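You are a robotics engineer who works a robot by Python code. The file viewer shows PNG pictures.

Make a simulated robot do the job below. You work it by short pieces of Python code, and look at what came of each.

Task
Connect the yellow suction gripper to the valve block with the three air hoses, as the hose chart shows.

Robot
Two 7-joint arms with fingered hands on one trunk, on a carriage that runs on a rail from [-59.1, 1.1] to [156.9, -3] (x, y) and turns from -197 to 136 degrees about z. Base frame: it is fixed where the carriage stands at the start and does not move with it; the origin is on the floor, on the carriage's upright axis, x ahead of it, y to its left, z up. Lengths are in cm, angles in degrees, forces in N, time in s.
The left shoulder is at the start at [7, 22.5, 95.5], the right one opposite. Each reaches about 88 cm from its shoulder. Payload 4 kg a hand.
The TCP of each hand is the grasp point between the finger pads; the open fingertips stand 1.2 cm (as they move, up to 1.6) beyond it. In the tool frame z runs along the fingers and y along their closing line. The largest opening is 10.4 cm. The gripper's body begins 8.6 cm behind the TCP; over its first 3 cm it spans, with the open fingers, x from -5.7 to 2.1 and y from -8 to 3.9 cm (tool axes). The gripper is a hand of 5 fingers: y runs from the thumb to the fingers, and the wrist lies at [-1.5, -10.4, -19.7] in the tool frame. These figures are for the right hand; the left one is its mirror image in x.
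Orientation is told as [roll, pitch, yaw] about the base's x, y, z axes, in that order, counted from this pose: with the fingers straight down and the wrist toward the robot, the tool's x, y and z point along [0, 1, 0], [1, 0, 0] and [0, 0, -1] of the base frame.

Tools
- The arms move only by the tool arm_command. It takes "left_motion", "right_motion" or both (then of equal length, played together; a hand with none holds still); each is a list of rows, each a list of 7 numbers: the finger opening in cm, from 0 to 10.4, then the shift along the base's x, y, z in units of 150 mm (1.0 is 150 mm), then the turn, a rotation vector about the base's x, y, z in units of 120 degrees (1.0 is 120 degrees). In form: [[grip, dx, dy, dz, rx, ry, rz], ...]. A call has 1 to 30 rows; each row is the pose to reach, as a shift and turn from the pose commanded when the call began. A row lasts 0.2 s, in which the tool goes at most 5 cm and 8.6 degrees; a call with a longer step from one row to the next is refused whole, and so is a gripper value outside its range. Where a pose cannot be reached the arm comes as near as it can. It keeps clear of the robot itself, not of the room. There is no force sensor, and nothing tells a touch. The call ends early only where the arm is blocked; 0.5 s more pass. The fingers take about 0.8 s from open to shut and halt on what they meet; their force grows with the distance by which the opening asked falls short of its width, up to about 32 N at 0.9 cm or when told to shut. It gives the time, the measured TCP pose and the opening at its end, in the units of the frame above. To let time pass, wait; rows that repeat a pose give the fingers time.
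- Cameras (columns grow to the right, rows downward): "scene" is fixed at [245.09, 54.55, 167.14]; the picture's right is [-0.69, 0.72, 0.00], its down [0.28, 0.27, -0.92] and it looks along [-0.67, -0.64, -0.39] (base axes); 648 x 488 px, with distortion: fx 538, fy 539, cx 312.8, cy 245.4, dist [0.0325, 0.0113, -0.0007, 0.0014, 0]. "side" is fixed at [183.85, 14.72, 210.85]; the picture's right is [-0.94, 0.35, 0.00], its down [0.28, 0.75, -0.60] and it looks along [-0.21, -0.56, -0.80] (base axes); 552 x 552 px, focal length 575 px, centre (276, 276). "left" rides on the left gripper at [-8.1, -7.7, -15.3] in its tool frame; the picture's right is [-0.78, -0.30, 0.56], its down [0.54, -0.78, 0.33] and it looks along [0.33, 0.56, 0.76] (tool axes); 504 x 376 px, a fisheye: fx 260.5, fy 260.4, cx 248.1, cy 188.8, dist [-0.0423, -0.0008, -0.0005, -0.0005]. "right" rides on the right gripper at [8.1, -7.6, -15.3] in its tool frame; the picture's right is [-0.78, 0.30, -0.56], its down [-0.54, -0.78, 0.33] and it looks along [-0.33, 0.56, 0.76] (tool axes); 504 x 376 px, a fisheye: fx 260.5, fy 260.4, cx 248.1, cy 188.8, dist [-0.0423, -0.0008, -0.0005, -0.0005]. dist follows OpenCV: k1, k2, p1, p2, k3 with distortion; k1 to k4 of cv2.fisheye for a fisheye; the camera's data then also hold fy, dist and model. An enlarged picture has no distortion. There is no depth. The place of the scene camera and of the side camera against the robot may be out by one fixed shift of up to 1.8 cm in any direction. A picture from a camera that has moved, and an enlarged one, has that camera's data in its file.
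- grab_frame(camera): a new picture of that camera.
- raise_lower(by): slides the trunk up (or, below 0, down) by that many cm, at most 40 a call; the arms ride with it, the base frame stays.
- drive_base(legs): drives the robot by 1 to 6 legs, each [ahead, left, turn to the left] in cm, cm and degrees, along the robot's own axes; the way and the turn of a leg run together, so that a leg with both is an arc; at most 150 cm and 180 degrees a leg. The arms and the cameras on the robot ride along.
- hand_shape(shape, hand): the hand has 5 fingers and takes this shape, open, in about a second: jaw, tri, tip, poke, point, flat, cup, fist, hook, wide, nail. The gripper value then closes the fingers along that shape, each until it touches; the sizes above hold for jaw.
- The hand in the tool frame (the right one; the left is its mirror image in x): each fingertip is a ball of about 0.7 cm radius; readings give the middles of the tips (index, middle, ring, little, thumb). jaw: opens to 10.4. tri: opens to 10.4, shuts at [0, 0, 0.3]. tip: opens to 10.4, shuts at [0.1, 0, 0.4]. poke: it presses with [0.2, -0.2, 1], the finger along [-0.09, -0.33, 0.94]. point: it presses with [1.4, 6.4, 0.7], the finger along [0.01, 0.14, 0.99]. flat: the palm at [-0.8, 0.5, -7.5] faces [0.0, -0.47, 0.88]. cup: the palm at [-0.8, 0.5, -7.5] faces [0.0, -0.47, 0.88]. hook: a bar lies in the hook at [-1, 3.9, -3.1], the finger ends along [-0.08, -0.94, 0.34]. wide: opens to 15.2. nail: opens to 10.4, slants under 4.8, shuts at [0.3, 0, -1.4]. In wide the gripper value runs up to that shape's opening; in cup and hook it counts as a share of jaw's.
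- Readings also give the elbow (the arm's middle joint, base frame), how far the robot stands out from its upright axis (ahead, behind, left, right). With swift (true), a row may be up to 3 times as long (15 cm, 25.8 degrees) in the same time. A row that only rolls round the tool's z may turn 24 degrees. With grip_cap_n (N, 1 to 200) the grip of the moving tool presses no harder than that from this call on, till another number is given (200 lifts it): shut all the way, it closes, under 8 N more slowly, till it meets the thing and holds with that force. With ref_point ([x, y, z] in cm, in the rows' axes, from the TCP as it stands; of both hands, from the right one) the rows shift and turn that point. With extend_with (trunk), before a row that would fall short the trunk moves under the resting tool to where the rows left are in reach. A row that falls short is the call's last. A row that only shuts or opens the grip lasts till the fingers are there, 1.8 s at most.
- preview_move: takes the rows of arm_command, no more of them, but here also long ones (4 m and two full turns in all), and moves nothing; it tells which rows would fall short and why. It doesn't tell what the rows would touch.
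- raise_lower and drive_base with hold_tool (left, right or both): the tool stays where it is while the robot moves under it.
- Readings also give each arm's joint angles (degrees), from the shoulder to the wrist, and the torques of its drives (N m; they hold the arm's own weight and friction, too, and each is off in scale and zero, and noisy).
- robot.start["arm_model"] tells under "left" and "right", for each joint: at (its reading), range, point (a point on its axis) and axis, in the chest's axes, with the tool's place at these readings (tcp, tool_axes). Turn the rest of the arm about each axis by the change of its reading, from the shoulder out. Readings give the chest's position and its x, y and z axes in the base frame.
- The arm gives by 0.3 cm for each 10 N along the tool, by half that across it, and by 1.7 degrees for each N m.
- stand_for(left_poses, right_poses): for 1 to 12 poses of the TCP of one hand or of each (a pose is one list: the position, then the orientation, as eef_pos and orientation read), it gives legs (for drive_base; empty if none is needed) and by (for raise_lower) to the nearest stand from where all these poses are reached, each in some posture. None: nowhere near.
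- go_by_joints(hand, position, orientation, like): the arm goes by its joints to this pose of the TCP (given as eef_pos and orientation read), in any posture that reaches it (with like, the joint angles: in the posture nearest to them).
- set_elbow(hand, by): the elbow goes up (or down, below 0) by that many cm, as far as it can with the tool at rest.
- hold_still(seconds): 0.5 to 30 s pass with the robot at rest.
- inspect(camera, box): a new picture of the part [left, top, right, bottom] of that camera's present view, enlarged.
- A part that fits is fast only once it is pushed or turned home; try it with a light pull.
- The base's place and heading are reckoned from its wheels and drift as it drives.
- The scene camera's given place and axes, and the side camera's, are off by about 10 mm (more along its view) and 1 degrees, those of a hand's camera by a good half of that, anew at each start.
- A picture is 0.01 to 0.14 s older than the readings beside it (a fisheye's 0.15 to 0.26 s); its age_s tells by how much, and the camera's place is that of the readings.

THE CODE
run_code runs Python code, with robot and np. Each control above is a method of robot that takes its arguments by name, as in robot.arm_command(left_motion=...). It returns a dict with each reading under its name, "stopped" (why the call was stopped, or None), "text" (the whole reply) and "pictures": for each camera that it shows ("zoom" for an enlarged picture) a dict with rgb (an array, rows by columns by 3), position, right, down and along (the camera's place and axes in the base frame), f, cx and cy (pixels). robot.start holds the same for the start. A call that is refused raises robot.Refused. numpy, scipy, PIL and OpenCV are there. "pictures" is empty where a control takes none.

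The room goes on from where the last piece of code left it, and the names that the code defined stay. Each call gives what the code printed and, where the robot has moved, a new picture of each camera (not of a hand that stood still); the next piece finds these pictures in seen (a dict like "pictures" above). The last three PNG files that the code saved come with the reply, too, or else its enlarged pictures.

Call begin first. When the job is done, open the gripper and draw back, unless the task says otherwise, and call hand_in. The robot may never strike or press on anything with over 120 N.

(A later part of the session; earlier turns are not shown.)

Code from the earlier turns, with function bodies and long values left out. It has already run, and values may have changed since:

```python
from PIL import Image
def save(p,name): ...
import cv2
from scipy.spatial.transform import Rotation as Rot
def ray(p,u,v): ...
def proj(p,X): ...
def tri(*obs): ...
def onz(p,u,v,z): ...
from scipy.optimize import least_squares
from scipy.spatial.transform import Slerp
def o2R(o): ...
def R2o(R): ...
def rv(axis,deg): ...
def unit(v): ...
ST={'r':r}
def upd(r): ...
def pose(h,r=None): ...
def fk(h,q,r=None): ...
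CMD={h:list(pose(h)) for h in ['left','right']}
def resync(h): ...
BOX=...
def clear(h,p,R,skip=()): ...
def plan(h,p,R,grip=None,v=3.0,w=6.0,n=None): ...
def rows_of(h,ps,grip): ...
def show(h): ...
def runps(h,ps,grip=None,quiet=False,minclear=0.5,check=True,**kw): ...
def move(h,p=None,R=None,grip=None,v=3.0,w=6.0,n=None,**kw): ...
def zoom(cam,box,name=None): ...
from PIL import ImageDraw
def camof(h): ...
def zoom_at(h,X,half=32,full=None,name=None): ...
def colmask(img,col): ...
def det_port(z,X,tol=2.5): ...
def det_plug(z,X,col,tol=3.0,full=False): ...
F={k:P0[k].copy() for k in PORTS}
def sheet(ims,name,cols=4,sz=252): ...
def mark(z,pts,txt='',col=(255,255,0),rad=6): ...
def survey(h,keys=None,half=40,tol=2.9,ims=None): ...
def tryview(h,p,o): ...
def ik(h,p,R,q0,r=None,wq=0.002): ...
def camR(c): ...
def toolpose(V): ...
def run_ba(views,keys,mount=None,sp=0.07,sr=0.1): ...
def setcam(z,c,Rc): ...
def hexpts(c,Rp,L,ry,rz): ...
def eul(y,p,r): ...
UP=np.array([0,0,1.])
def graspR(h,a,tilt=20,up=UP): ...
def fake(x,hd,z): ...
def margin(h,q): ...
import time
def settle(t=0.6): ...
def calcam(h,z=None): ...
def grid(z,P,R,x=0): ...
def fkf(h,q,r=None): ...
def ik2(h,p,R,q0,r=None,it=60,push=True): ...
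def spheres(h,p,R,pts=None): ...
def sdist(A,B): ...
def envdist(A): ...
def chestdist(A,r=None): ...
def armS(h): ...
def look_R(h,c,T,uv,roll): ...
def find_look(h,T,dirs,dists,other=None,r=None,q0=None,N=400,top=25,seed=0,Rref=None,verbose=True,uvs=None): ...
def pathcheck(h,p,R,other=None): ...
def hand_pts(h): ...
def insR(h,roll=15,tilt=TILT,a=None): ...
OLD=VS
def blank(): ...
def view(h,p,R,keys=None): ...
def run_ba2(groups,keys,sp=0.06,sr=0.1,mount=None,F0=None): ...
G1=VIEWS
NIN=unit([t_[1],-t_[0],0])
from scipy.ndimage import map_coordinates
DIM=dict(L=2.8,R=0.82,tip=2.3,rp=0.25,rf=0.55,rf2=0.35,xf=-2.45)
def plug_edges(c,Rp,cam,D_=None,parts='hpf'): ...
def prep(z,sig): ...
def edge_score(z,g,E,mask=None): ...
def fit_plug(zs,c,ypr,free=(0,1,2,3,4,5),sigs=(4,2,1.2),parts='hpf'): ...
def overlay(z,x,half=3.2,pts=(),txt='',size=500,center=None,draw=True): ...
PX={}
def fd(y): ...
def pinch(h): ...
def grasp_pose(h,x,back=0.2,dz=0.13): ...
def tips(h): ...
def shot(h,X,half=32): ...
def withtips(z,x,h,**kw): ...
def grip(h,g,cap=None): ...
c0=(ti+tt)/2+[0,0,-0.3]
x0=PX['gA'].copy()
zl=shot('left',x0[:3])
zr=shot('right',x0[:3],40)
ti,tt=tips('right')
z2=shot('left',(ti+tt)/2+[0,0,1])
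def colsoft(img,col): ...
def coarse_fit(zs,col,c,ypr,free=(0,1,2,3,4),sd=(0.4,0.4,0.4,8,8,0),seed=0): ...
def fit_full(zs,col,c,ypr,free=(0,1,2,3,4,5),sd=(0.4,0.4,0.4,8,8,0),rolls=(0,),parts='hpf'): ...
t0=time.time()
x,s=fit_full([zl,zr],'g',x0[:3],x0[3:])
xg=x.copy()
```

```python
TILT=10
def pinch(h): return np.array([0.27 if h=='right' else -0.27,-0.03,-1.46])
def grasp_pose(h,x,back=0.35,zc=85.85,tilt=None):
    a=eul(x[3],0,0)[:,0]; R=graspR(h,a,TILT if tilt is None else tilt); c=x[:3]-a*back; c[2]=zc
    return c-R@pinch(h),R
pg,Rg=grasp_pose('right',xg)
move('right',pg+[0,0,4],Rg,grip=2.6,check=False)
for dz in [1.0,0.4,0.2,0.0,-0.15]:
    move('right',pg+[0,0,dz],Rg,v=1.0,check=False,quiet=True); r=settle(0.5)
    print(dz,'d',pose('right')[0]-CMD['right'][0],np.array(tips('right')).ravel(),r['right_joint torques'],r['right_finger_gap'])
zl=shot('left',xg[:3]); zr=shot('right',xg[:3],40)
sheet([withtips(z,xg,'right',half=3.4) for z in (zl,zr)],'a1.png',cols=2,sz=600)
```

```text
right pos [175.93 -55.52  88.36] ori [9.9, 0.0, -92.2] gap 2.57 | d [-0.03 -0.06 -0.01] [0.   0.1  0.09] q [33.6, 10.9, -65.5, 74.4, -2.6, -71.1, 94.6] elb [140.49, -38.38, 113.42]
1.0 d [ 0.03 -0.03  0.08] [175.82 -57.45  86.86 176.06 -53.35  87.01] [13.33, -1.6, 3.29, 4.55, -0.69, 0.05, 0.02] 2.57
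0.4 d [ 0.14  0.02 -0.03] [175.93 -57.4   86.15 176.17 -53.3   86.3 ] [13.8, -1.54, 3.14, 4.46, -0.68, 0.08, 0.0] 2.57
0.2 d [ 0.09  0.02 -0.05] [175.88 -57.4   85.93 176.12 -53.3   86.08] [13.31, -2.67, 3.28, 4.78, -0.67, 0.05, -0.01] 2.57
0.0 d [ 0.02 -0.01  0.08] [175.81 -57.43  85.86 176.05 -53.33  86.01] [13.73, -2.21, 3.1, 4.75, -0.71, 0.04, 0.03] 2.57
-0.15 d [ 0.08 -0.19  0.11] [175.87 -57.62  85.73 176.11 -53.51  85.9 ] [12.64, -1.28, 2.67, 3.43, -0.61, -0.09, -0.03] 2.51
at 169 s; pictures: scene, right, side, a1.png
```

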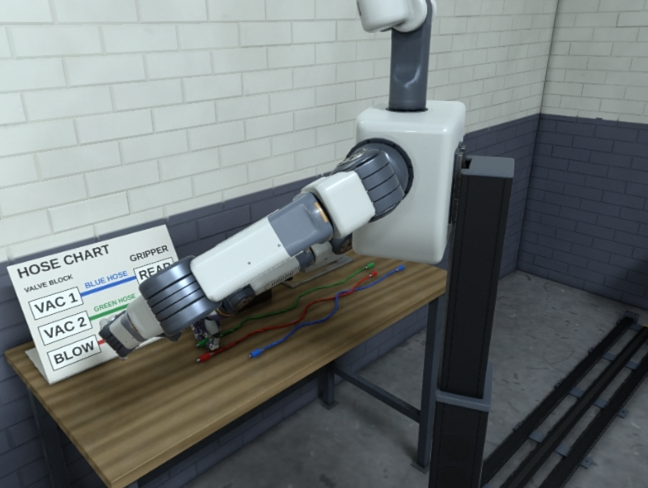

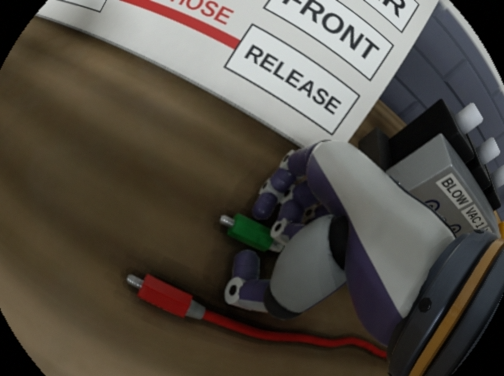

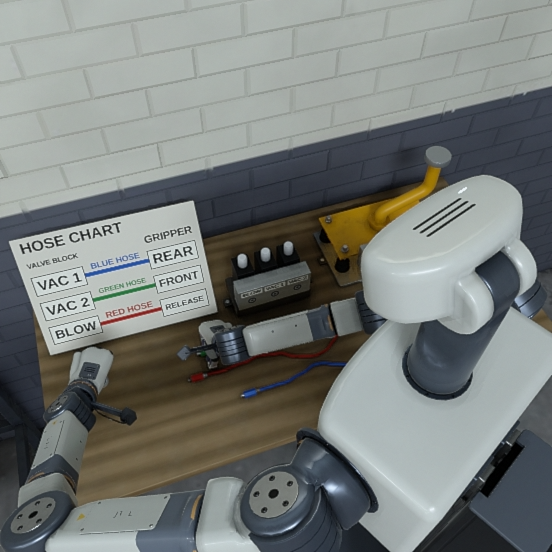

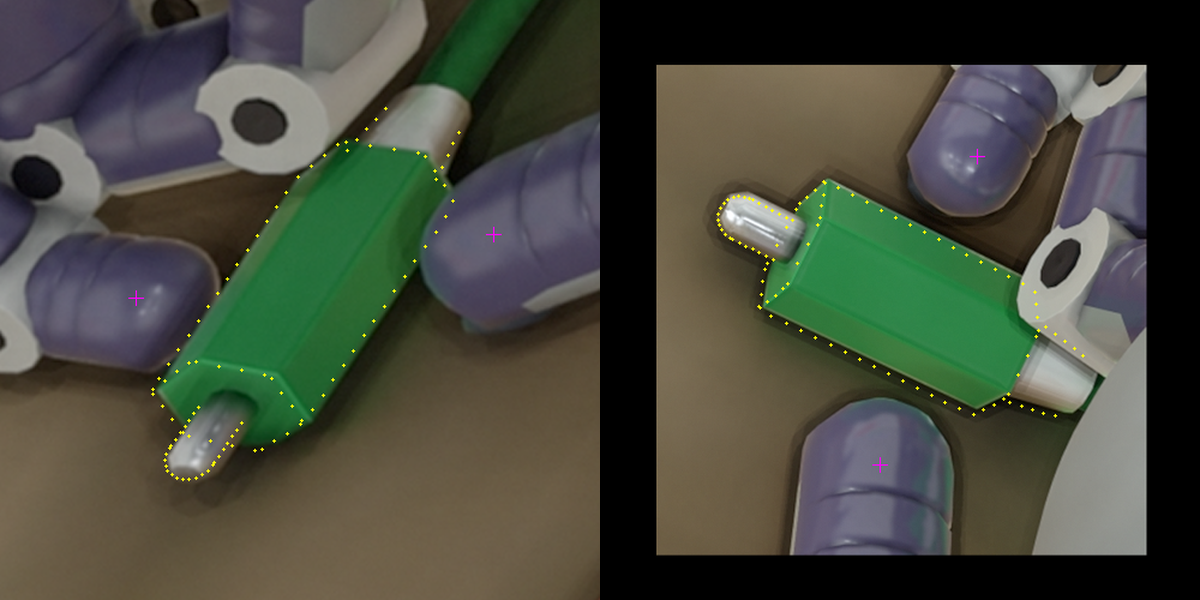

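```python
grip('right',0,5); r=settle(); print(r['right_fingertips'],r['right_finger_gap'],np.array(tips('right')).ravel())
move('right',CMD['right'][0]+[0,0,1.6],None,n=3,check=False); r=settle(1); print(r['right_fingertips'],r['right_finger_gap'],np.array(tips('right')).ravel())
def inhand(h,x):
    P,R=pose(h); return R.T@(x[:3]-P), R.T@eul(*x[3:])
def look2(h,col,c0,ypr,sd=(0.3,0.3,0.3,8,8,0),half=3.4,rolls=(0,)):
    oh='left' if h=='right' else 'right'
    zo=shot(oh,c0); zh=shot(h,c0,40); zs=[z for z in (zo,zh) if z is not None]
    x,s=fit_full(zs,col,c0,ypr,sd=sd,rolls=rolls); c,Rt=inhand(h,x); print('plug',x,round(s,2),'in tool',c,'axis',Rt[:,0])
    return x,zs,[withtips(z,x,h,half=half) for z in zs]
ti,tt=tips('right'); x,zs,ims=look2('right','g',(ti+tt)/2+[0.35,0,-0.1],xg[3:]); sheet(ims,'a1.png',cols=2,sz=600)
```

```text
grip 1.4 [0.27, 1.19, -1.44] [0.26, -1.68, -1.56] None
[[0.27, 1.19, -1.44], [-0.94, -0.44, -5.44], [-2.51, -0.68, -6.11], [-3.57, -0.72, -6.69], [0.32, -1.5, -1.64]] 1.15 [175.98 -56.58  85.76 176.1  -53.89  85.96]
right pos [175.88 -55.43  85.68] ori [10.0, 0.0, -92.3] gap 1.14 | d [-0.08  0.03 -0.14] [-0.    0.   -0.01] q [32.3, 9.1, -65.2, 69.2, -4.7, -67.0, 95.6] elb [141.64, -37.31, 113.06]
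[[0.4, 1.09, -1.42], [-0.87, -0.29, -5.35], [-2.49, -0.6, -6.16], [-3.62, -0.63, -6.72], [0.26, -1.47, -1.49]] 1.14 [176.02 -56.51  87.14 175.98 -53.94  87.18]
plug [176.31 -55.26  87.16  -0.42  -3.1   -4.02] 0.96 in tool [ 0.63 -0.16 -1.4 ] axis [ 0.99 -0.03  0.12]
at 173 s; pictures: scene, right, side, a1.png
```

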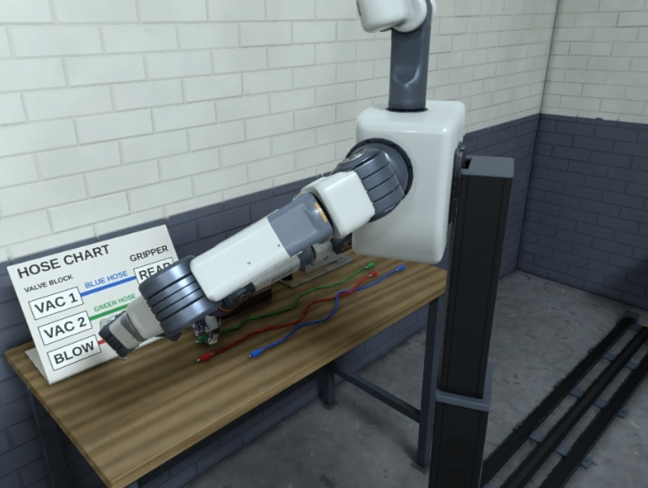

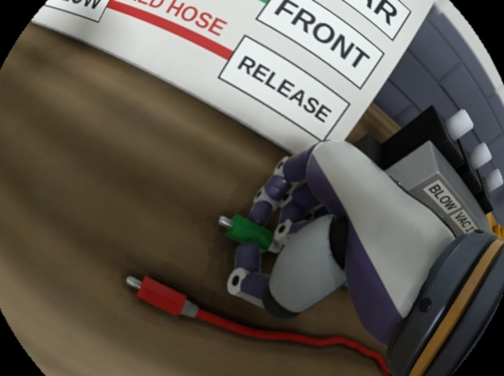

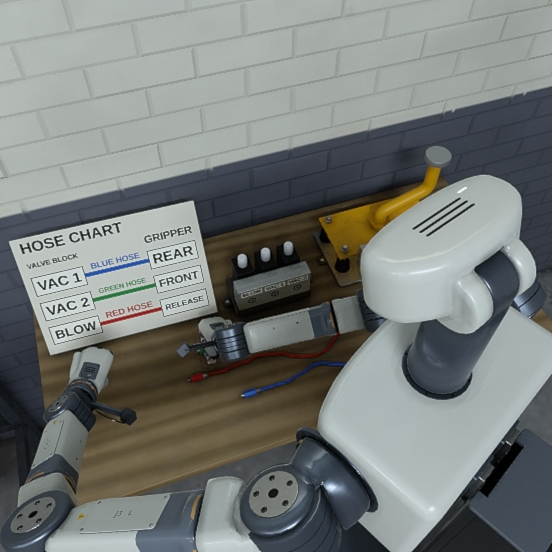

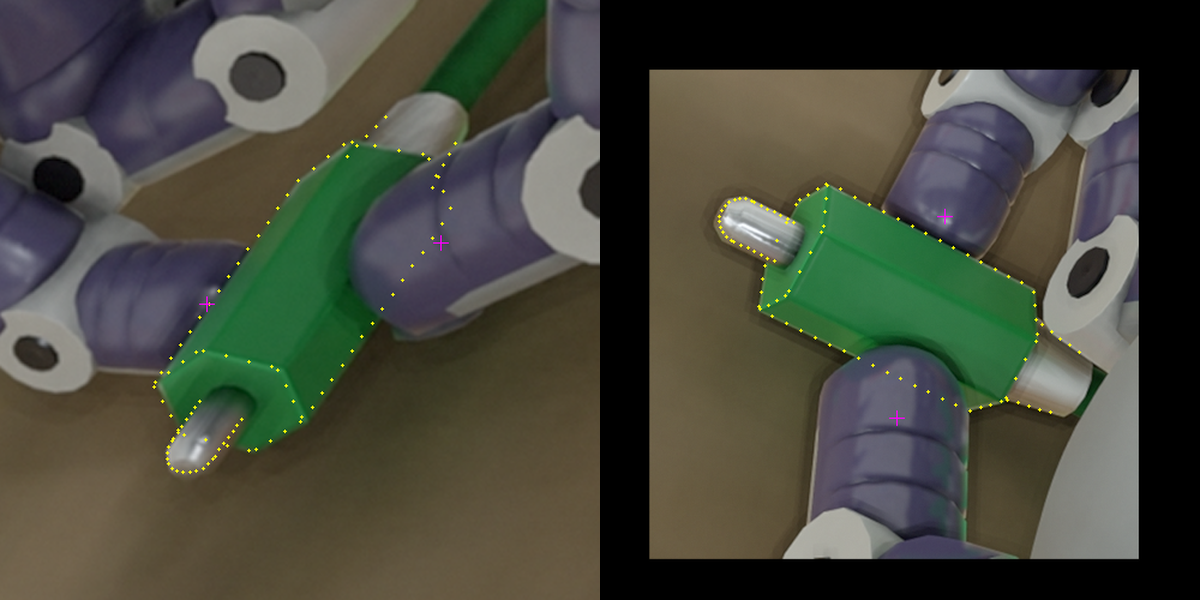

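```python
grip('right',0,12); r=settle(2); print(r['right_fingertips'],r['right_finger_gap'])
x,zs,ims=look2('right','g',x[:3],x[3:],sd=(.15,.15,.15,4,4,0))
r=settle(5); x,zs,ims2=look2('right','g',x[:3],x[3:],sd=(.15,.15,.15,4,4,0))
sheet(ims+ims2,'a1.png',cols=2,sz=500)
```

```text
grip 1.0 [0.4, 1.09, -1.42] [0.26, -1.47, -1.49] None
[[0.4, 1.09, -1.42], [-0.93, -0.3, -5.74], [-2.48, -0.5, -6.4], [-3.65, -0.6, -6.87], [0.26, -1.47, -1.49]] 1.0
plug [176.29 -55.29  87.14  -1.36  -3.11 -10.13] 0.95 in tool [ 0.62 -0.14 -1.39] axis [ 0.99 -0.02  0.12]
plug [176.29 -55.33  87.05  -0.01  -4.39  -7.93] 0.93 in tool [ 0.62 -0.1  -1.31] axis [ 0.99 -0.04  0.1 ]
at 181 s; pictures: scene, side, a1.png
```

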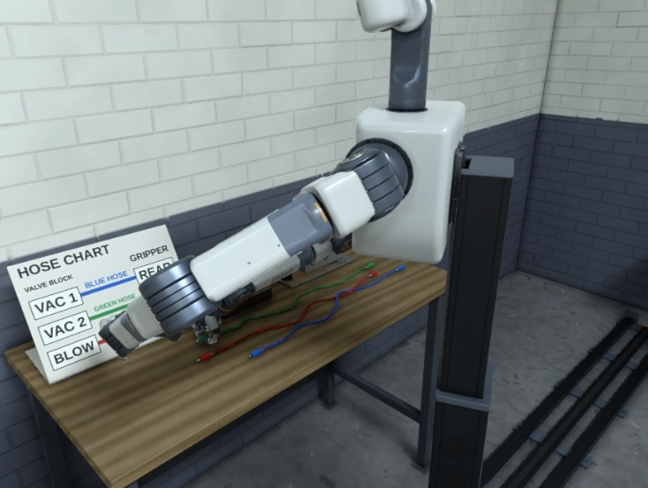

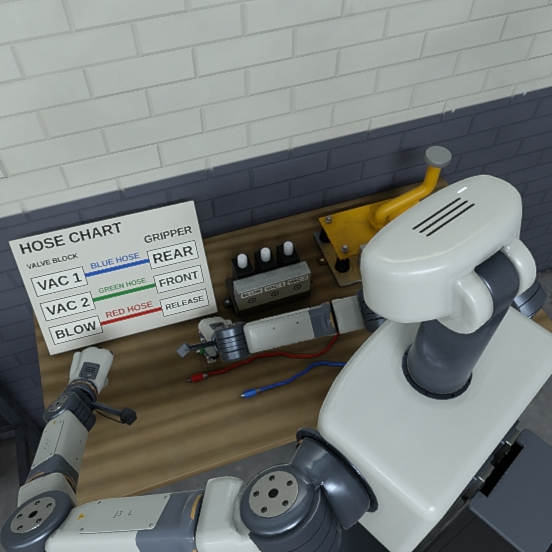

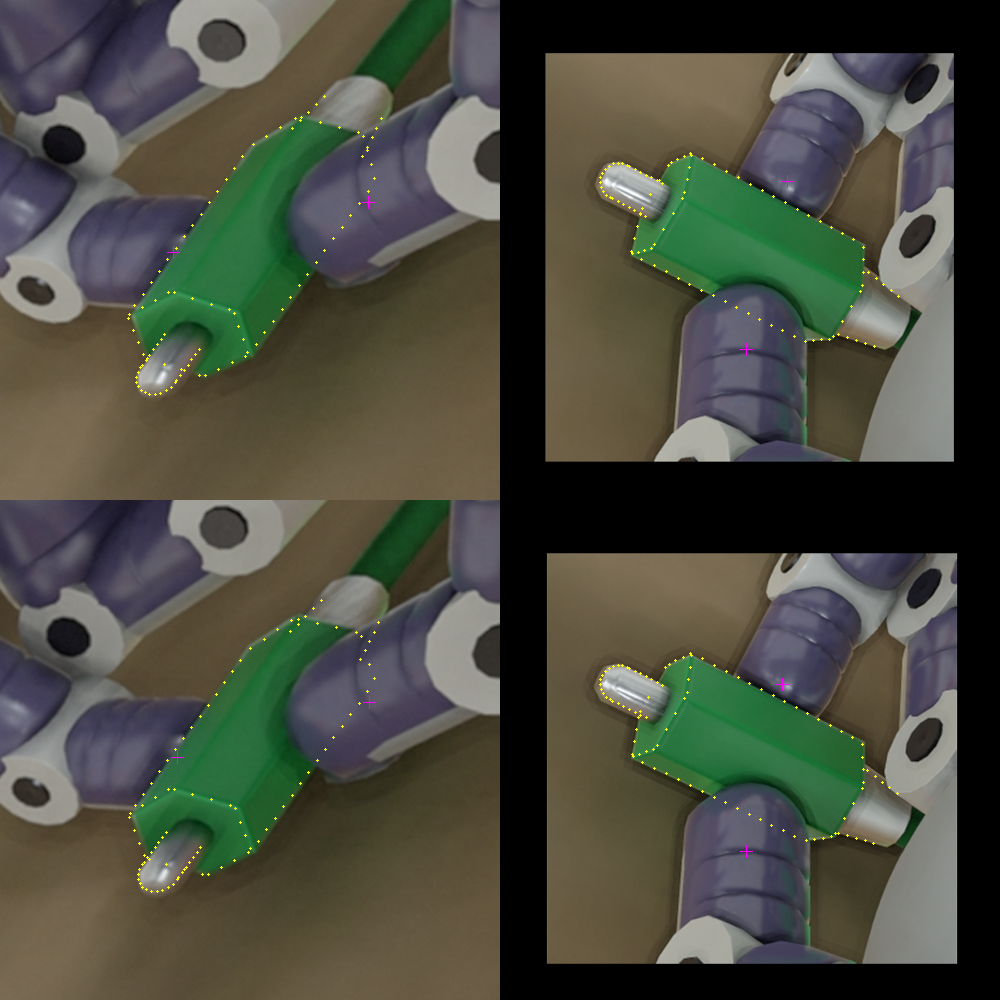

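```python
HOLD={'right':inhand('right',x)}
def ins_pose(h,port,gap,roll=15,pitch=0,yaw=0,off=(0,0,0)):
    """tool pose that puts the pin tip gap cm in front of the port"""
    c,Rt=HOLD[h]; a=rv([0,0,1],yaw)@rv([1,0,0],pitch)@NIN
    Rn=insR(h,roll,8,a); Ra=Rot.align_vectors([a],[Rn@Rt[:,0]])[0].as_matrix(); R=Ra@Rn
    tip=c+Rt[:,0]*DIM['tip']
    return F[port]-NIN*gap+np.array(off)-R@tip,R
for port in ['VAC2','VAC1','BLOW']:
  for roll in [10,20,30]:
    p,R=ins_pose('right',port,-0.9,roll); q,e,pts=ik2('right',p,R,ST['r']['right_joint angles']); S=spheres('right',p,R,pts)
    print(port,roll,q.round(),round(e,2),margin('right',q).round(),chestdist(S).round(1),pts[3])
p,R=ins_pose('right','VAC2',0.3,20); q,e,pts=ik2('right',p,R,ST['r']['right_joint angles']); So=spheres('right',p,R,pts)
p2,R2=ins_pose('right','VAC2',6,20); So=np.vstack([So,spheres('right',p2,R2,pts)])
L=find_look('left',F['VAC2']-NIN*1,(20,35,12,30),(24,36),other=So,N=1500)
```

```text
VAC2 10 [  25.   23.  -36.   81.   13. -110.  146.] 0.0 5.0 9.3 [131.91 -37.18 112.88]
VAC2 20 [  23.   29.  -36.   87.   23. -102.  148.] 0.0 13.0 11.2 [128.32 -37.19 113.72]
VAC2 30 [ 18.  32. -31.  90.  29. -94. 147.] 0.0 21.0 12.3 [125.7  -35.88 113.79]
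VAC1 10 [  25.    7.  -25.   73.   -6. -111.  137.] 0.0 4.0 4.1 [140.29 -34.53 111.18]
VAC1 20 [  25.   18.  -33.   80.   15. -105.  146.] 0.0 10.0 7.7 [134.62 -36.87 112.36]
VAC1 30 [ 22.  22. -31.  85.  23. -97. 147.] 0.0 18.0 9.2 [131.48 -36.2  112.34]
BLOW 10 [  33.    3.  -33.   62.    0. -109.  145.] 0.03 6.0 3.4 [144.18 -37.12 113.48]
BLOW 20 [  29.    7.  -29.   71.    5. -105.  144.] 0.02 10.0 4.2 [141.34 -36.11 112.22]
BLOW 30 [ 26.  12. -29.  77.  15. -98. 145.] 0.0 17.0 5.8 [137.8  -35.95 111.76]
34 25
look [173.98 -56.6   91.23] [ -16.8   -17.35 -109.9 ] uv [384.  86.] cam [175.08 -43.21 105.88] q [  62.   18. -111.   65.   26.    5.   66.] [ 3.36 13.89 10.36 36.28]
look [173.4  -56.71  92.1 ] [ -17.52  -23.44 -116.06] uv [367. 104.] cam [176.79 -42.26 105.34] q [  61.   18. -110.   61.   22.   15.   64.] [ 3.19 15.78 10.2  37.11]
at 181 s; pictures: none, as the robot has not moved
```

```python
cl=calcam('left',seen['left']) if 'left' in seen else calcam('left')
cr=calcam('right'); print('chart corner',onz(calcam('left'),366,62,85.0))
def via(h,pts,v=1.5,w=4.0,**kw):
    ps=[]; save_=[c.copy() for c in CMD[h]]
    for p,R in pts:
        N,pp=plan(h,p,R,v=v,w=w); ps+=pp; CMD[h]=[pp[-1][0],pp[-1][1]]
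    CMD[h]=save_; return runps(h,ps,**kw)
p,R=ins_pose('right','VAC2',4,20); Rm=Slerp([0,1],Rot.from_matrix([CMD['right'][1],R]))(0.45).as_matrix()
via('right',[(CMD['right'][0]+[-1,0.5,3],None),(np.array([166,-51,93.]),Rm)],check=False)
r=settle(); print(r['right_fingertips'])
```

```text
chart corner [168.58 -67.57  85.  ]
right pos [166.05 -50.92  92.97] ori [11.9, 9.9, -132.1] gap 0.93 | d [ 0.05  0.08 -0.03] [0.03 0.01 0.26] q [21.6, 14.9, -51.4, 96.5, -3.2, -101.8, 118.8] elb [135.97, -34.32, 110.97]
[[0.4, 1.1, -1.24], [-0.87, -0.3, -5.82], [-2.44, -0.49, -6.48], [-3.62, -0.54, -6.96], [0.25, -1.44, -1.4]]
at 184 s; pictures: scene, right, side
```

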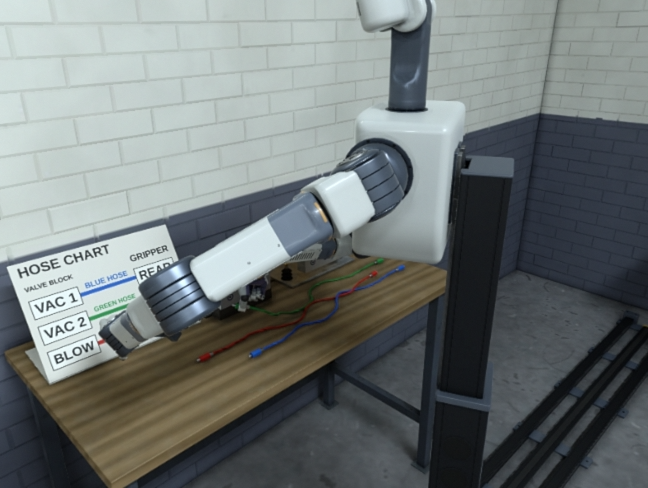

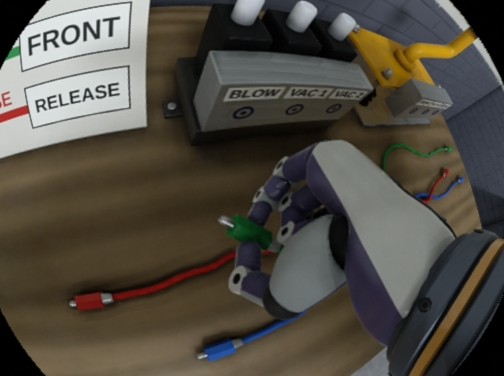

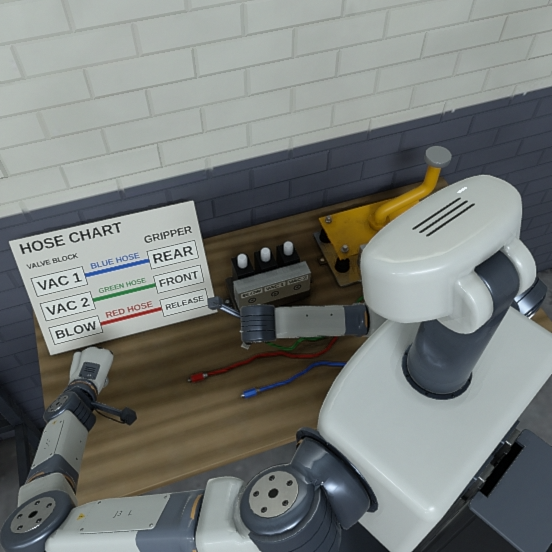

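```python
BOX['chart']=([168,-86,85],[214,-66,114])
via('right',[(np.array([160,-50,93.]),Slerp([0,1],Rot.from_matrix([CMD['right'][1],R]))(0.7).as_matrix()),(p+[2,2,0],R),(p,R)],check=False,grip_cap_n=9)
print(pathcheck('left',L[0][1]+[4,3,3],L[0][2]))
move('left',L[0][1]+[6,3,4],L[0][2]); move('left',L[0][1]+[0,0.5,0.5],L[0][2])
r=settle(); print(r['right_fingertips'])
def R2ypr(R): return Rot.from_matrix(R).as_euler('ZYX',degrees=True)
def pred(h):
    P,R=pose(h); c,Rt=HOLD[h]; return np.r_[P+R@c,R2ypr(R@Rt)]
x0=pred('right'); x,zs,ims=look2('right','g',x0[:3],x0[3:],sd=(.3,.3,.3,8,8,0),rolls=(-15,0,15)); sheet(ims,'a1.png',cols=2,sz=600)
```

```text
right pos [150.37 -54.95  90.06] ori [4.7, 20.1, 176.8] gap 0.95 | d [ 0.07  0.01 -0.2 ] [ 0.07 -0.17  0.28] q [9.8, 18.7, -21.5, 95.8, 6.6, -108.4, 139.7] elb [130.43, -29.83, 109.67]
[ 7.17 18.67 12.81]
left pos [180.01 -53.58  95.41] ori [-16.7, -17.2, -109.9] gap 1.54 | d [0.03 0.02 0.18] [ 0.11 -0.14  0.02] q [69.2, 29.5, -114.6, 77.0, 26.2, 5.5, 67.1] elb [203.02, -18.72, 129.72]
left pos [174.05 -56.26  91.75] ori [-16.6, -17.3, -109.9] gap 1.54 | d [ 0.07 -0.16  0.02] [-0.02 -0.19  0.05] q [62.6, 19.6, -110.3, 67.7, 25.8, 3.2, 65.3] elb [198.53, -21.51, 125.53]
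[[0.4, 1.1, -1.24], [-0.96, -0.33, -5.49], [-2.48, -0.51, -6.23], [-3.79, -0.71, -6.84], [0.31, -1.4, -1.47]]
plug [150.02 -55.29  91.31 -99.22   3.57   8.09] 0.65 in tool [ 0.45 -0.1  -1.29] axis [0.99 0.12 0.11]
at 192 s; pictures: scene, right, left, side, a1.png
```

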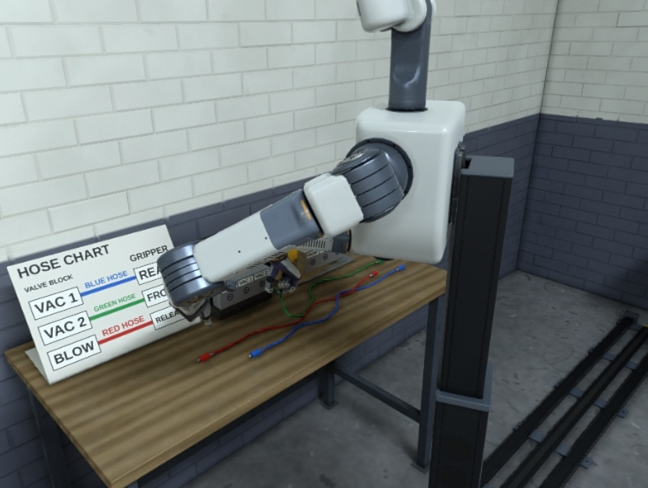

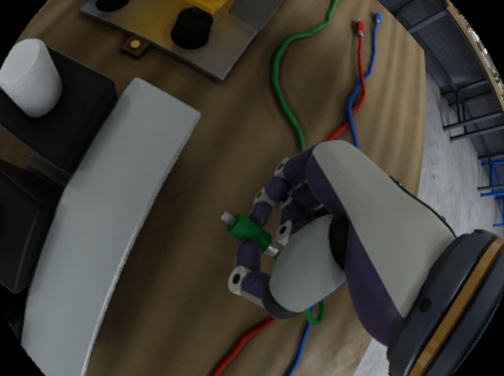

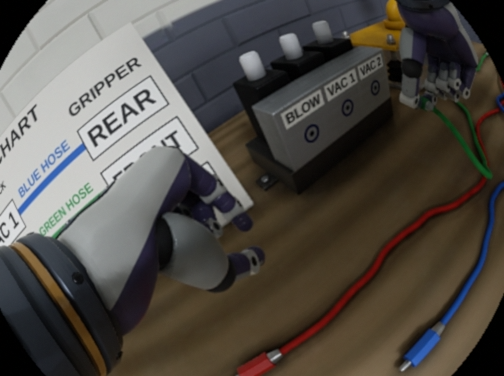

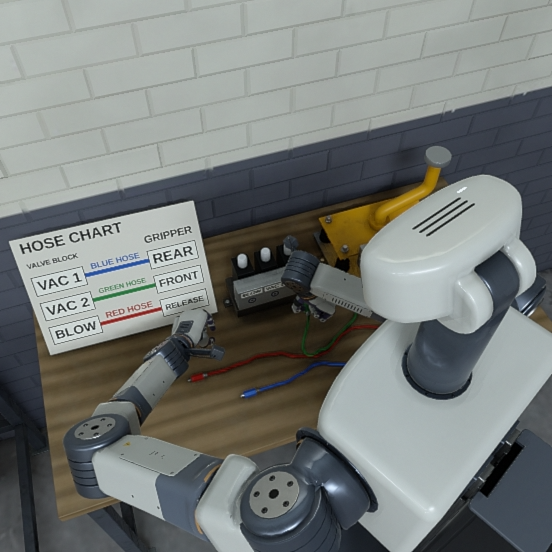

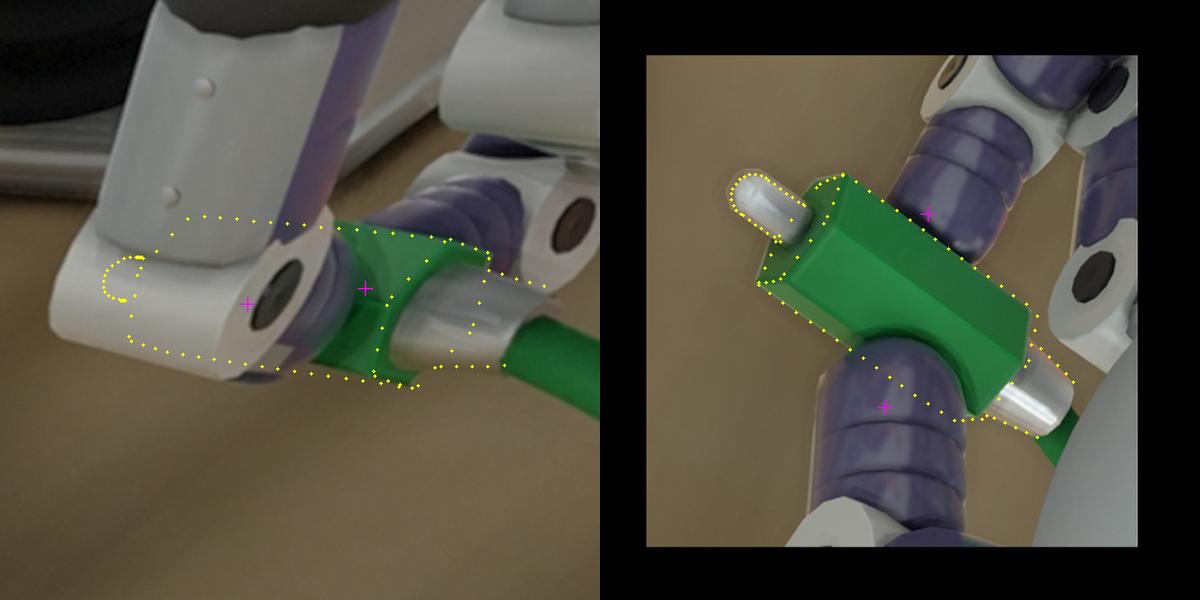

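```python
def hand_pts(h):
    s=1 if h=='right' else -1
    L=[('tipi',[0.3,1.5,-1.4],0.75),('tipt',[0.3,-1.5,-1.4],0.75),('tipi_o',[0.5,3.2,-1.4],0.9),('tipt_o',[0.3,-4,-2.0],1.0),('tipz',[0,0,-0.5],1.5),('pip',[0.9,4.6,-3.4],1.0),('knuck',[1.0,3,-7.5],1.4),('knuck2',[-4,2,-7],1.8),('curl',[-2.6,1,-4],1.7),
       ('thumb',[0.3,-4,-5.5],1.6),('palm',[-1.5,-2,-10],4.2),('cam',[8.1,-7.6,-15.8],3.0),('flange',[-1.5,-7,-15],5.0),('wrist',[-1.5,-10.4,-19.7],6.5)]
    return [(n,np.array(p)*[s,1,1],r) for n,p,r in L]
def find_look(h,T,dirs,dists,other=None,r=None,q0=None,N=400,top=40,seed=0,Rref=None,verbose=True,rollmax=140,cl=3,angw=20):
    rng=np.random.default_rng(seed); oh='left' if h=='right' else 'right'
    other=armS(oh) if other is None else other; q0=np.array(ST['r'][h+'_joint angles']) if q0 is None else q0
    Rref=CMD[h][1] if Rref is None else Rref; C=[]
    for k in range(N):
        az,el=np.radians([rng.uniform(*dirs[:2]),rng.uniform(*dirs[2:])]); D=rng.uniform(*dists)
        c=np.array(T)+D*np.array([np.cos(az)*np.cos(el),np.sin(az)*np.cos(el),np.sin(el)])
        uv=np.array([rng.uniform(320,420),rng.uniform(70,300)]) if rng.random()<0.6 else np.array([rng.uniform(150,380),rng.uniform(50,90)])
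        if h=='right': uv[0]=496-uv[0]
        p,R=look_R(h,c,T,uv,rng.uniform(-rollmax,rollmax)); S=spheres(h,p,R)
        e,o=envdist(S),sdist(S,other); ang=np.degrees(Rot.from_matrix(R@Rref.T).magnitude())
        if e>cl and o>cl: C.append((min(e,6)+min(o,7)-ang/angw-D/10,p,R,uv,c))
    C.sort(key=lambda x:-x[0]); out=[]
    for sc_,p,R,uv,c in C[:top]:
        q,e,pts=ik2(h,p,R,q0,r); S=spheres(h,p,R,pts)
        if e>0.2: continue
        mg=margin(h,q); e,o,ch=envdist(S),sdist(S,other),chestdist(S,r)
        if e>cl and o>cl and ch>2 and mg>3: out.append((sc_+min(mg,25)/5+min(o,8)/2+min(ch,8)/3,p,R,uv,c,q,(e,o,ch,mg)))
    out.sort(key=lambda x:-x[0])
    if verbose:
        print(len(C),len(out))
        for o in out[:3]: print('look',o[1],R2o(o[2]),'uv',o[3].round(),'cam',o[4],'q',o[5].round(),np.array(o[6]),'turn',np.degrees(Rot.from_matrix(o[2]@Rref.T).magnitude()).round())
    return out
# the chart leans back: a stack of thinner boxes
BOX['chart']=([168,-86,85],[214,-66.5,94]); BOX['chart2']=([168,-86,94],[214,-70.5,104]); BOX['chart3']=([168,-86,104],[214,-75,114])
L=find_look('left',F['VAC2']-NIN*0.5,(8,13,10,40),(24,38),other=So,N=3000)
```

```text
328 6
look [169.36 -49.72  95.6 ] [-40.15  49.94 -60.11] uv [406. 175.] cam [176.9  -55.15 113.18] q [  74.   17. -117.   74.  112.  -31.   74.] [ 7.63 12.82 11.04 29.88] turn 89.0
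look [172.91 -54.77  95.07] [-35.36  38.25 -45.33] uv [416. 264.] cam [178.  -56.6 114.2] q [  68.   19. -106.   75.   74.  -35.  105.] [ 7.62 15.18 10.98 40.68] turn 87.0
look [168.5  -52.37  93.78] [-38.61  46.98 -43.35] uv [401. 242.] cam [176.35 -55.15 111.84] q [  65.   18. -106.   76.   76.  -33.  111.] [ 6.   12.32 10.47 40.81] turn 96.0
at 192 s; pictures: none, as the robot has not moved
```

```python
L2=find_look('left',F['VAC2']-NIN*0.5,(8,13,12,27),(24,40),other=So,N=4000,top=120)
for l in L[:2]+L2[:2]: print(pathcheck('left',l[1],l[2]))
```

```text
492 21
look [171.09 -66.81 110.51] [ 77.54   4.24 154.36] uv [315.  52.] cam [186.2  -54.61 106.24] q [ 63.  14. -83.  54. -25.  44.  -5.] [ 6.3   8.72  9.42 34.49] turn 119.0
look [171.09 -61.68 113.82] [ 92.11  -9.98 140.06] uv [412.  77.] cam [186.03 -53.66 103.45] q [ 54.  12. -67.  46. -22.  73. -11.] [10.77  8.67  8.11 26.1 ] turn 121.0
look [169.79 -64.63 109.56] [ 79.75  -0.49 148.68] uv [340.  76.] cam [185.6  -53.96 103.95] q [ 59.  12. -79.  51. -24.  54.  -8.] [ 6.85  7.35  8.74 30.73] turn 119.0
[ 5.44 10.85  8.03]
[ 5.41 11.22 10.75]
[4.77 9.6  9.57]
[5.57 8.64 8.48]
at 192 s; pictures: none, as the robot has not moved
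```

```python
move('left',L[0][1],L[0][2]); settle()
HOLD['right']=inhand('right',x)
x0=pred('right'); x,zs,ims=look2('right','g',x0[:3],x0[3:],sd=(.2,.2,.2,5,5,0),rolls=(-10,0,10)); sheet(ims,'a1.png',cols=2,sz=600)
```

```text
left pos [169.35 -49.72  95.44] ori [-40.1, 49.9, -60.1] gap 1.54 | d [-0.01  0.   -0.16] [-0.02 -0.05 -0.03] q [60.4, 20.7, -94.7, 74.2, 90.9, -44.9, 78.3] elb [198.28, -20.61, 124.85]
plug [150.01 -55.4   91.42 -99.18  -8.16   6.34] 0.74 in tool [ 0.56 -0.15 -1.39] axis [ 1.    0.05 -0.09]
at 197 s; pictures: scene, left, side, a1.png
```

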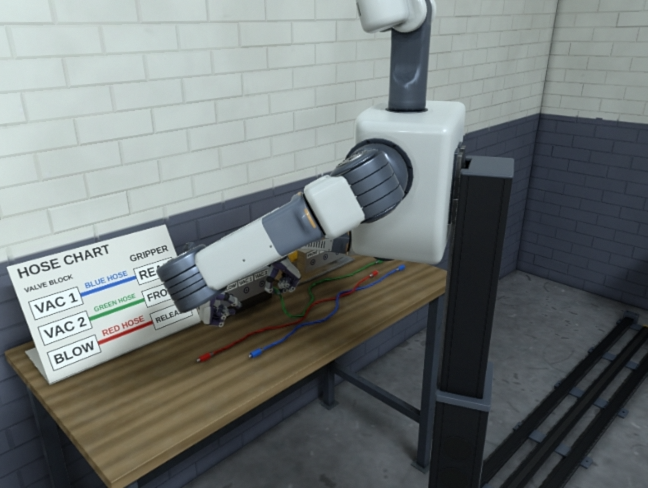

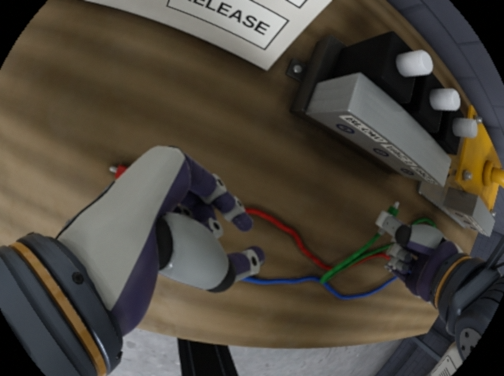

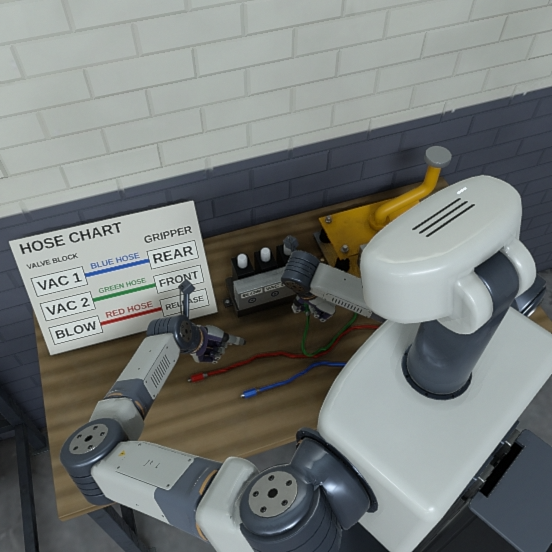

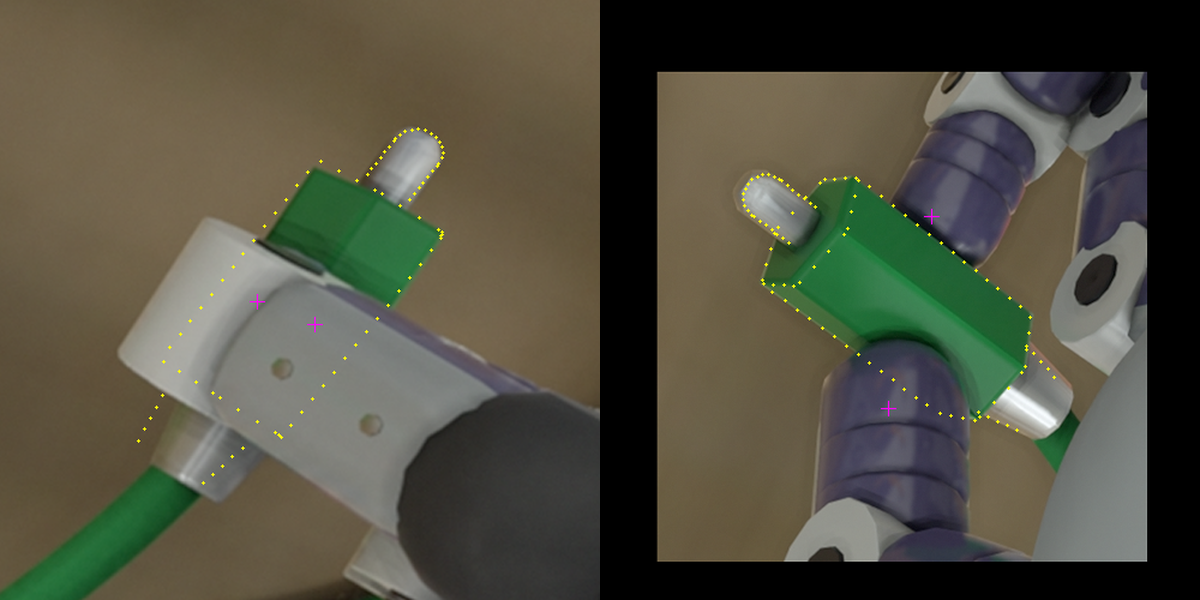

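```python
TX=np.array([-NIN[1],NIN[0],0.])   # along the face, toward +x
def blockpt(mid,x,y,z): return F[mid]+TX*x+NIN*y+UP*z   # y: depth behind the face
BLK={'VAC1':dict(hx=9.45,top=4.45,dep=4.0,bot=-3.0),'RELEASE':dict(hx=9.45,top=4.45,dep=4.0,bot=-3.0)}
def block_lines(mid,B=None):
    B=B or BLK[mid]; hx,t,dp,b=B['hx'],B['top'],B['dep'],B['bot']; P=lambda *a:blockpt(mid,*a)
    return {'ft':(P(-hx,0,t),P(hx,0,t)),'bt':(P(-hx,dp,t),P(hx,dp,t)),'tl':(P(hx,0,t),P(hx,dp,t)),'tr':(P(-hx,0,t),P(-hx,dp,t)),
            'fl':(P(hx,0,t),P(hx,0,b)),'fr':(P(-hx,0,t),P(-hx,0,b)),'fb':(P(-hx,0,b),P(hx,0,b))}
def draw_block(z,mid,scale=2,B=None):
    im=Image.fromarray((255*(np.asarray(z['rgb'])/255.)**0.75).astype(np.uint8)); im=im.resize((im.size[0]*scale,im.size[1]*scale),Image.BICUBIC); d=ImageDraw.Draw(im)
    for a,b in block_lines(mid,B).values():
        for p in proj(z,a+(b-a)*np.linspace(0,1,int(np.linalg.norm(b-a)*3)+1)[:,None])*scale-0.5: d.ellipse([p[0]-1,p[1]-1,p[0]+1,p[1]+1],fill=(255,255,0))
    return im
cr=calcam('right'); cl=calcam('left')
za=shot('right',blockpt('VAC1',-9.4,2,4.4),45); zb=shot('left',blockpt('VAC1',-6.5,0,2),32); zc=shot('left',blockpt('VAC1',9,1,2),45)
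V=G1[1]; zd=setcam(V['z']['VAC2'],V['c'],V['Rc'])
sheet([draw_block(z,'VAC1') for z in (za,zb,zc,zd)],'a1.png',cols=2,sz=650)
```

```text
at 197 s; pictures: a1.png
```

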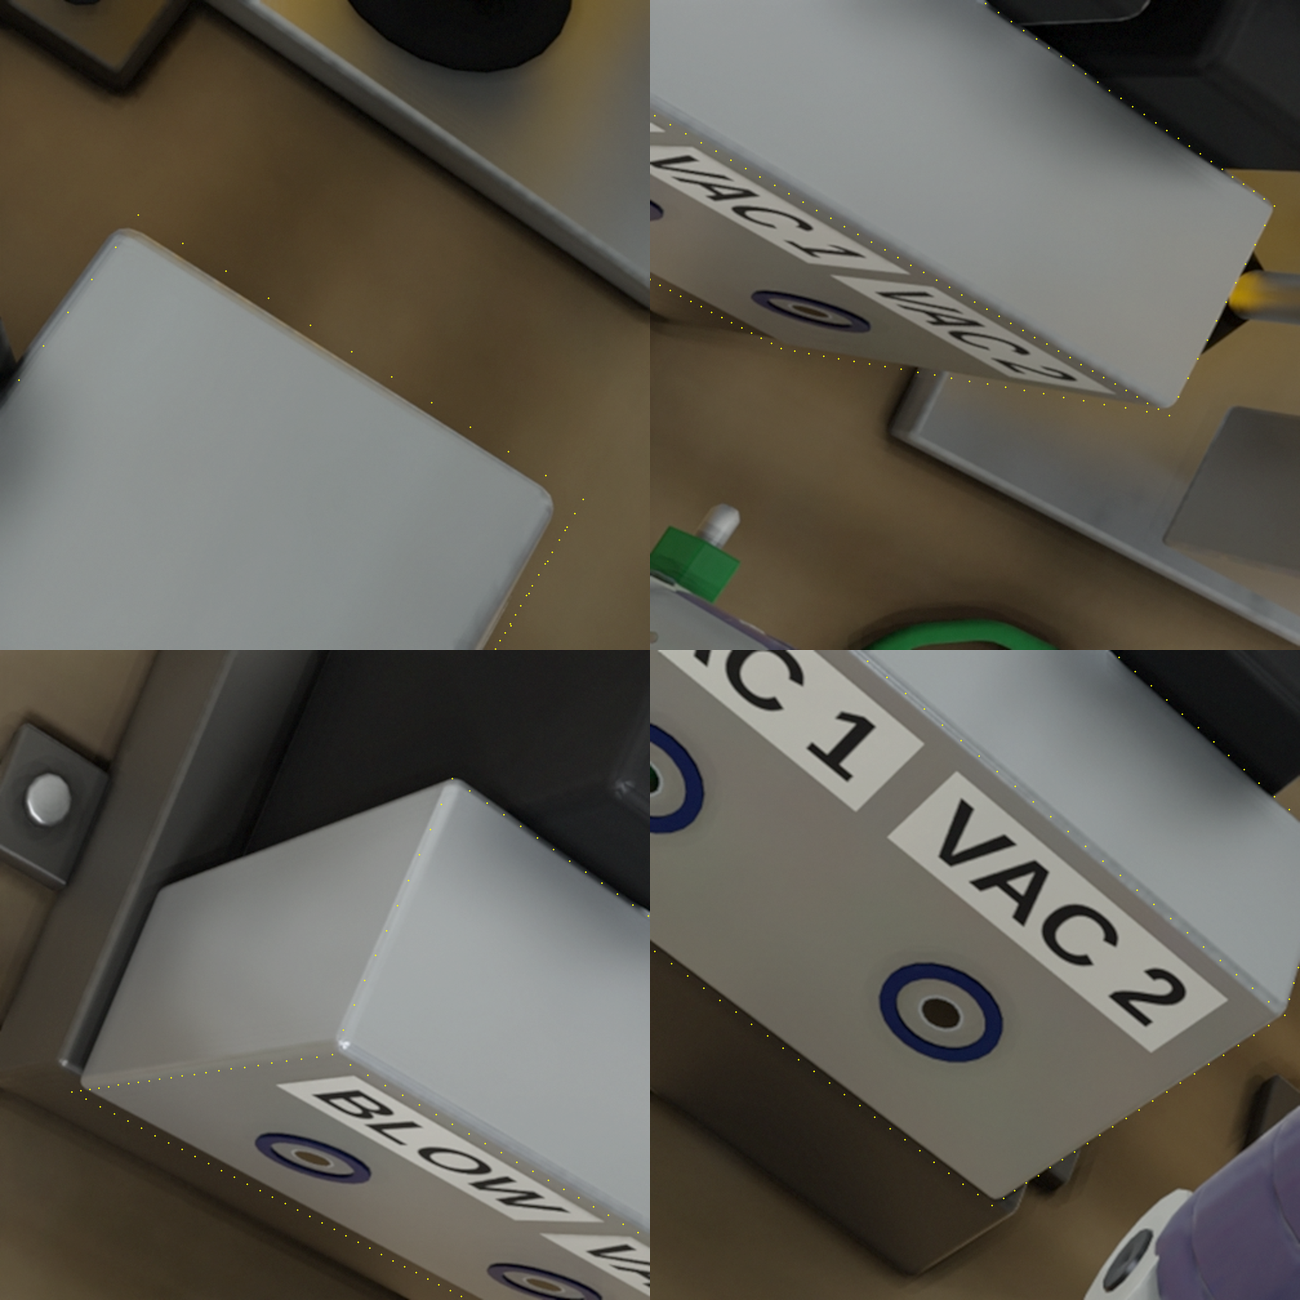

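```python
def sil_edges(mid,cam,B):
    """silhouette lines of the rounded block: name -> (A,B,outward normal)"""
    hx,t,y0,dp,b,rb=[B[k] for k in ('hx','top','y0','dep','bot','rb')]; P=lambda *a:blockpt(mid,*a)
    nx,ny,nz=TX,NIN,UP
    E={'ft':(P(-hx+.5,y0+rb,t-rb),P(hx-.5,y0+rb,t-rb),-ny,nz),'bt':(P(-hx+.5,dp-rb,t-rb),P(hx-.5,dp-rb,t-rb),ny,nz),
       'tl':(P(hx-rb,y0+.5,t-rb),P(hx-rb,dp-.5,t-rb),nx,nz),'tr':(P(-hx+rb,y0+.5,t-rb),P(-hx+rb,dp-.5,t-rb),-nx,nz),
       'fl':(P(hx-rb,y0+rb,t-.5),P(hx-rb,y0+rb,b+.5),nx,-ny),'fr':(P(-hx+rb,y0+rb,t-.5),P(-hx+rb,y0+rb,b+.5),-nx,-ny)}
    out={}
    for k,(A,Bb,n1,n2) in E.items():
        v=cam-A; s1,s2=v@n1-rb,v@n2-rb
        if s1*s2>=0: continue
        n=unit(np.cross(Bb-A,v)); n*=np.sign(n@(n1+n2)); out[k]=(A+rb*n,Bb+rb*n,n)
    return out
def edge_obs(z,mid,B,w=0.3,step=0.35,names=None):
    im=cv2.GaussianBlur(np.sqrt(np.asarray(z['rgb']).astype(np.float32)+4),(0,0),1.0); H,W=im.shape[:2]; O=[]
    for k,(A,Bb,n) in sil_edges(mid,z['position'],B).items():
        if names and k not in names: continue
        for t in np.linspace(0,1,int(np.linalg.norm(Bb-A)/step)+2):
            X=A+(Bb-A)*t
            if np.dot(X-z['position'],z['along'])<3: continue
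            u0,u1=proj(z,[X-n*w,X+n*w])
            if min(*u0,*u1)<3 or max(u0[0],u1[0])>W-3 or max(u0[1],u1[1])>H-3: continue
            s=np.linspace(0,1,max(12,int(np.linalg.norm(u1-u0)*2))); U=u0+(u1-u0)*s[:,None]-0.5
            pr=np.stack([map_coordinates(im[...,c],[U[:,1],U[:,0]],order=1) for c in range(3)],1); g=np.linalg.norm(np.gradient(pr,axis=0),axis=1)
            pk=[i for i in range(2,len(g)-2) if g[i]>=g[i-1] and g[i]>g[i+1] and g[i]>0.45*g.max()]
            if not pk or g.max()<0.12: continue
            i=pk[-1]; di=0.5*(g[i-1]-g[i+1])/(g[i-1]-2*g[i]+g[i+1]); uv=u0+(u1-u0)*(i+di)/(len(s)-1)
            O.append((k,np.array([(uv[0]-z['cx'])/z['f'],(uv[1]-z['cy'])/z['f'],1.]),uv))
    return O
def edge_res(O,c,Rc,mid,B):
    E=sil_edges(mid,c,B); res=[]
    for k,d,uv in O:
        if k not in E: res.append(0.); continue
        A,Bb,n=E[k]; dw=Rc@d; m=unit(np.cross(Bb-A,dw)); m*=np.sign(m@n); res.append((c-A)@m)
    return np.array(res)
for mid in BLK:
    B=dict(hx=9.5,top=4.5,y0=0.06,dep=4.06,bot=-3,rb=0.15); data=[]
    ks=['BLOW','VAC1','VAC2'] if mid=='VAC1' else ['FRONT','RELEASE','REAR']
    for V in OLD+G1:
        if sum(k in V['obs'] for k in ks)<2: continue
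        O=[]
        for k in ks:
            if k in V['z']: O+=edge_obs(setcam(V['z'][k],V['c'],V['Rc']),mid,B,step=0.7)
        data.append((O,V['c'],V['Rc']))
    nm=['hx','top','y0','dep','rb']
    def f(y):
        Bb=dict(B); Bb.update(zip(nm,y)); return np.r_[np.concatenate([edge_res(O,c,Rc,mid,Bb) for O,c,Rc in data]),(y[4]-0.15)*1]
    s=least_squares(f,[B[k] for k in nm],loss='cauchy',f_scale=0.02); B.update(zip(nm,s.x)); BLK[mid]=B; print(mid,{k:round(float(v),3) for k,v in B.items()})
    kk=np.array([o[0] for O,c,Rc in data for o in O]); rr=s.fun[:-1]
    for k in set(kk): print('  ',k,(kk==k).sum(),np.percentile(rr[kk==k],[25,50,75]).round(3).tolist())
```

```text
VAC1 {'hx': 9.491, 'top': 4.492, 'y0': 0.022, 'dep': 4.032, 'bot': -3.0, 'rb': 0.215}
   tl 39 [-0.015, -0.002, 0.003]
   tr 49 [-0.008, 0.001, 0.012]
   fl 126 [-0.016, -0.006, 0.01]
   bt 369 [-0.007, -0.001, 0.008]
   fr 152 [-0.0, 0.007, 0.018]
RELEASE {'hx': 9.513, 'top': 4.497, 'y0': 0.048, 'dep': 4.063, 'bot': -3.0, 'rb': 0.241}
   tl 21 [-0.008, 0.006, 0.207]
   tr 39 [-0.003, 0.002, 0.009]
   fl 51 [-0.02, -0.016, -0.011]
   bt 250 [-0.006, -0.001, 0.009]
   fr 86 [-0.004, 0.009, 0.013]
at 197 s; pictures: none, as the robot has not moved
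```

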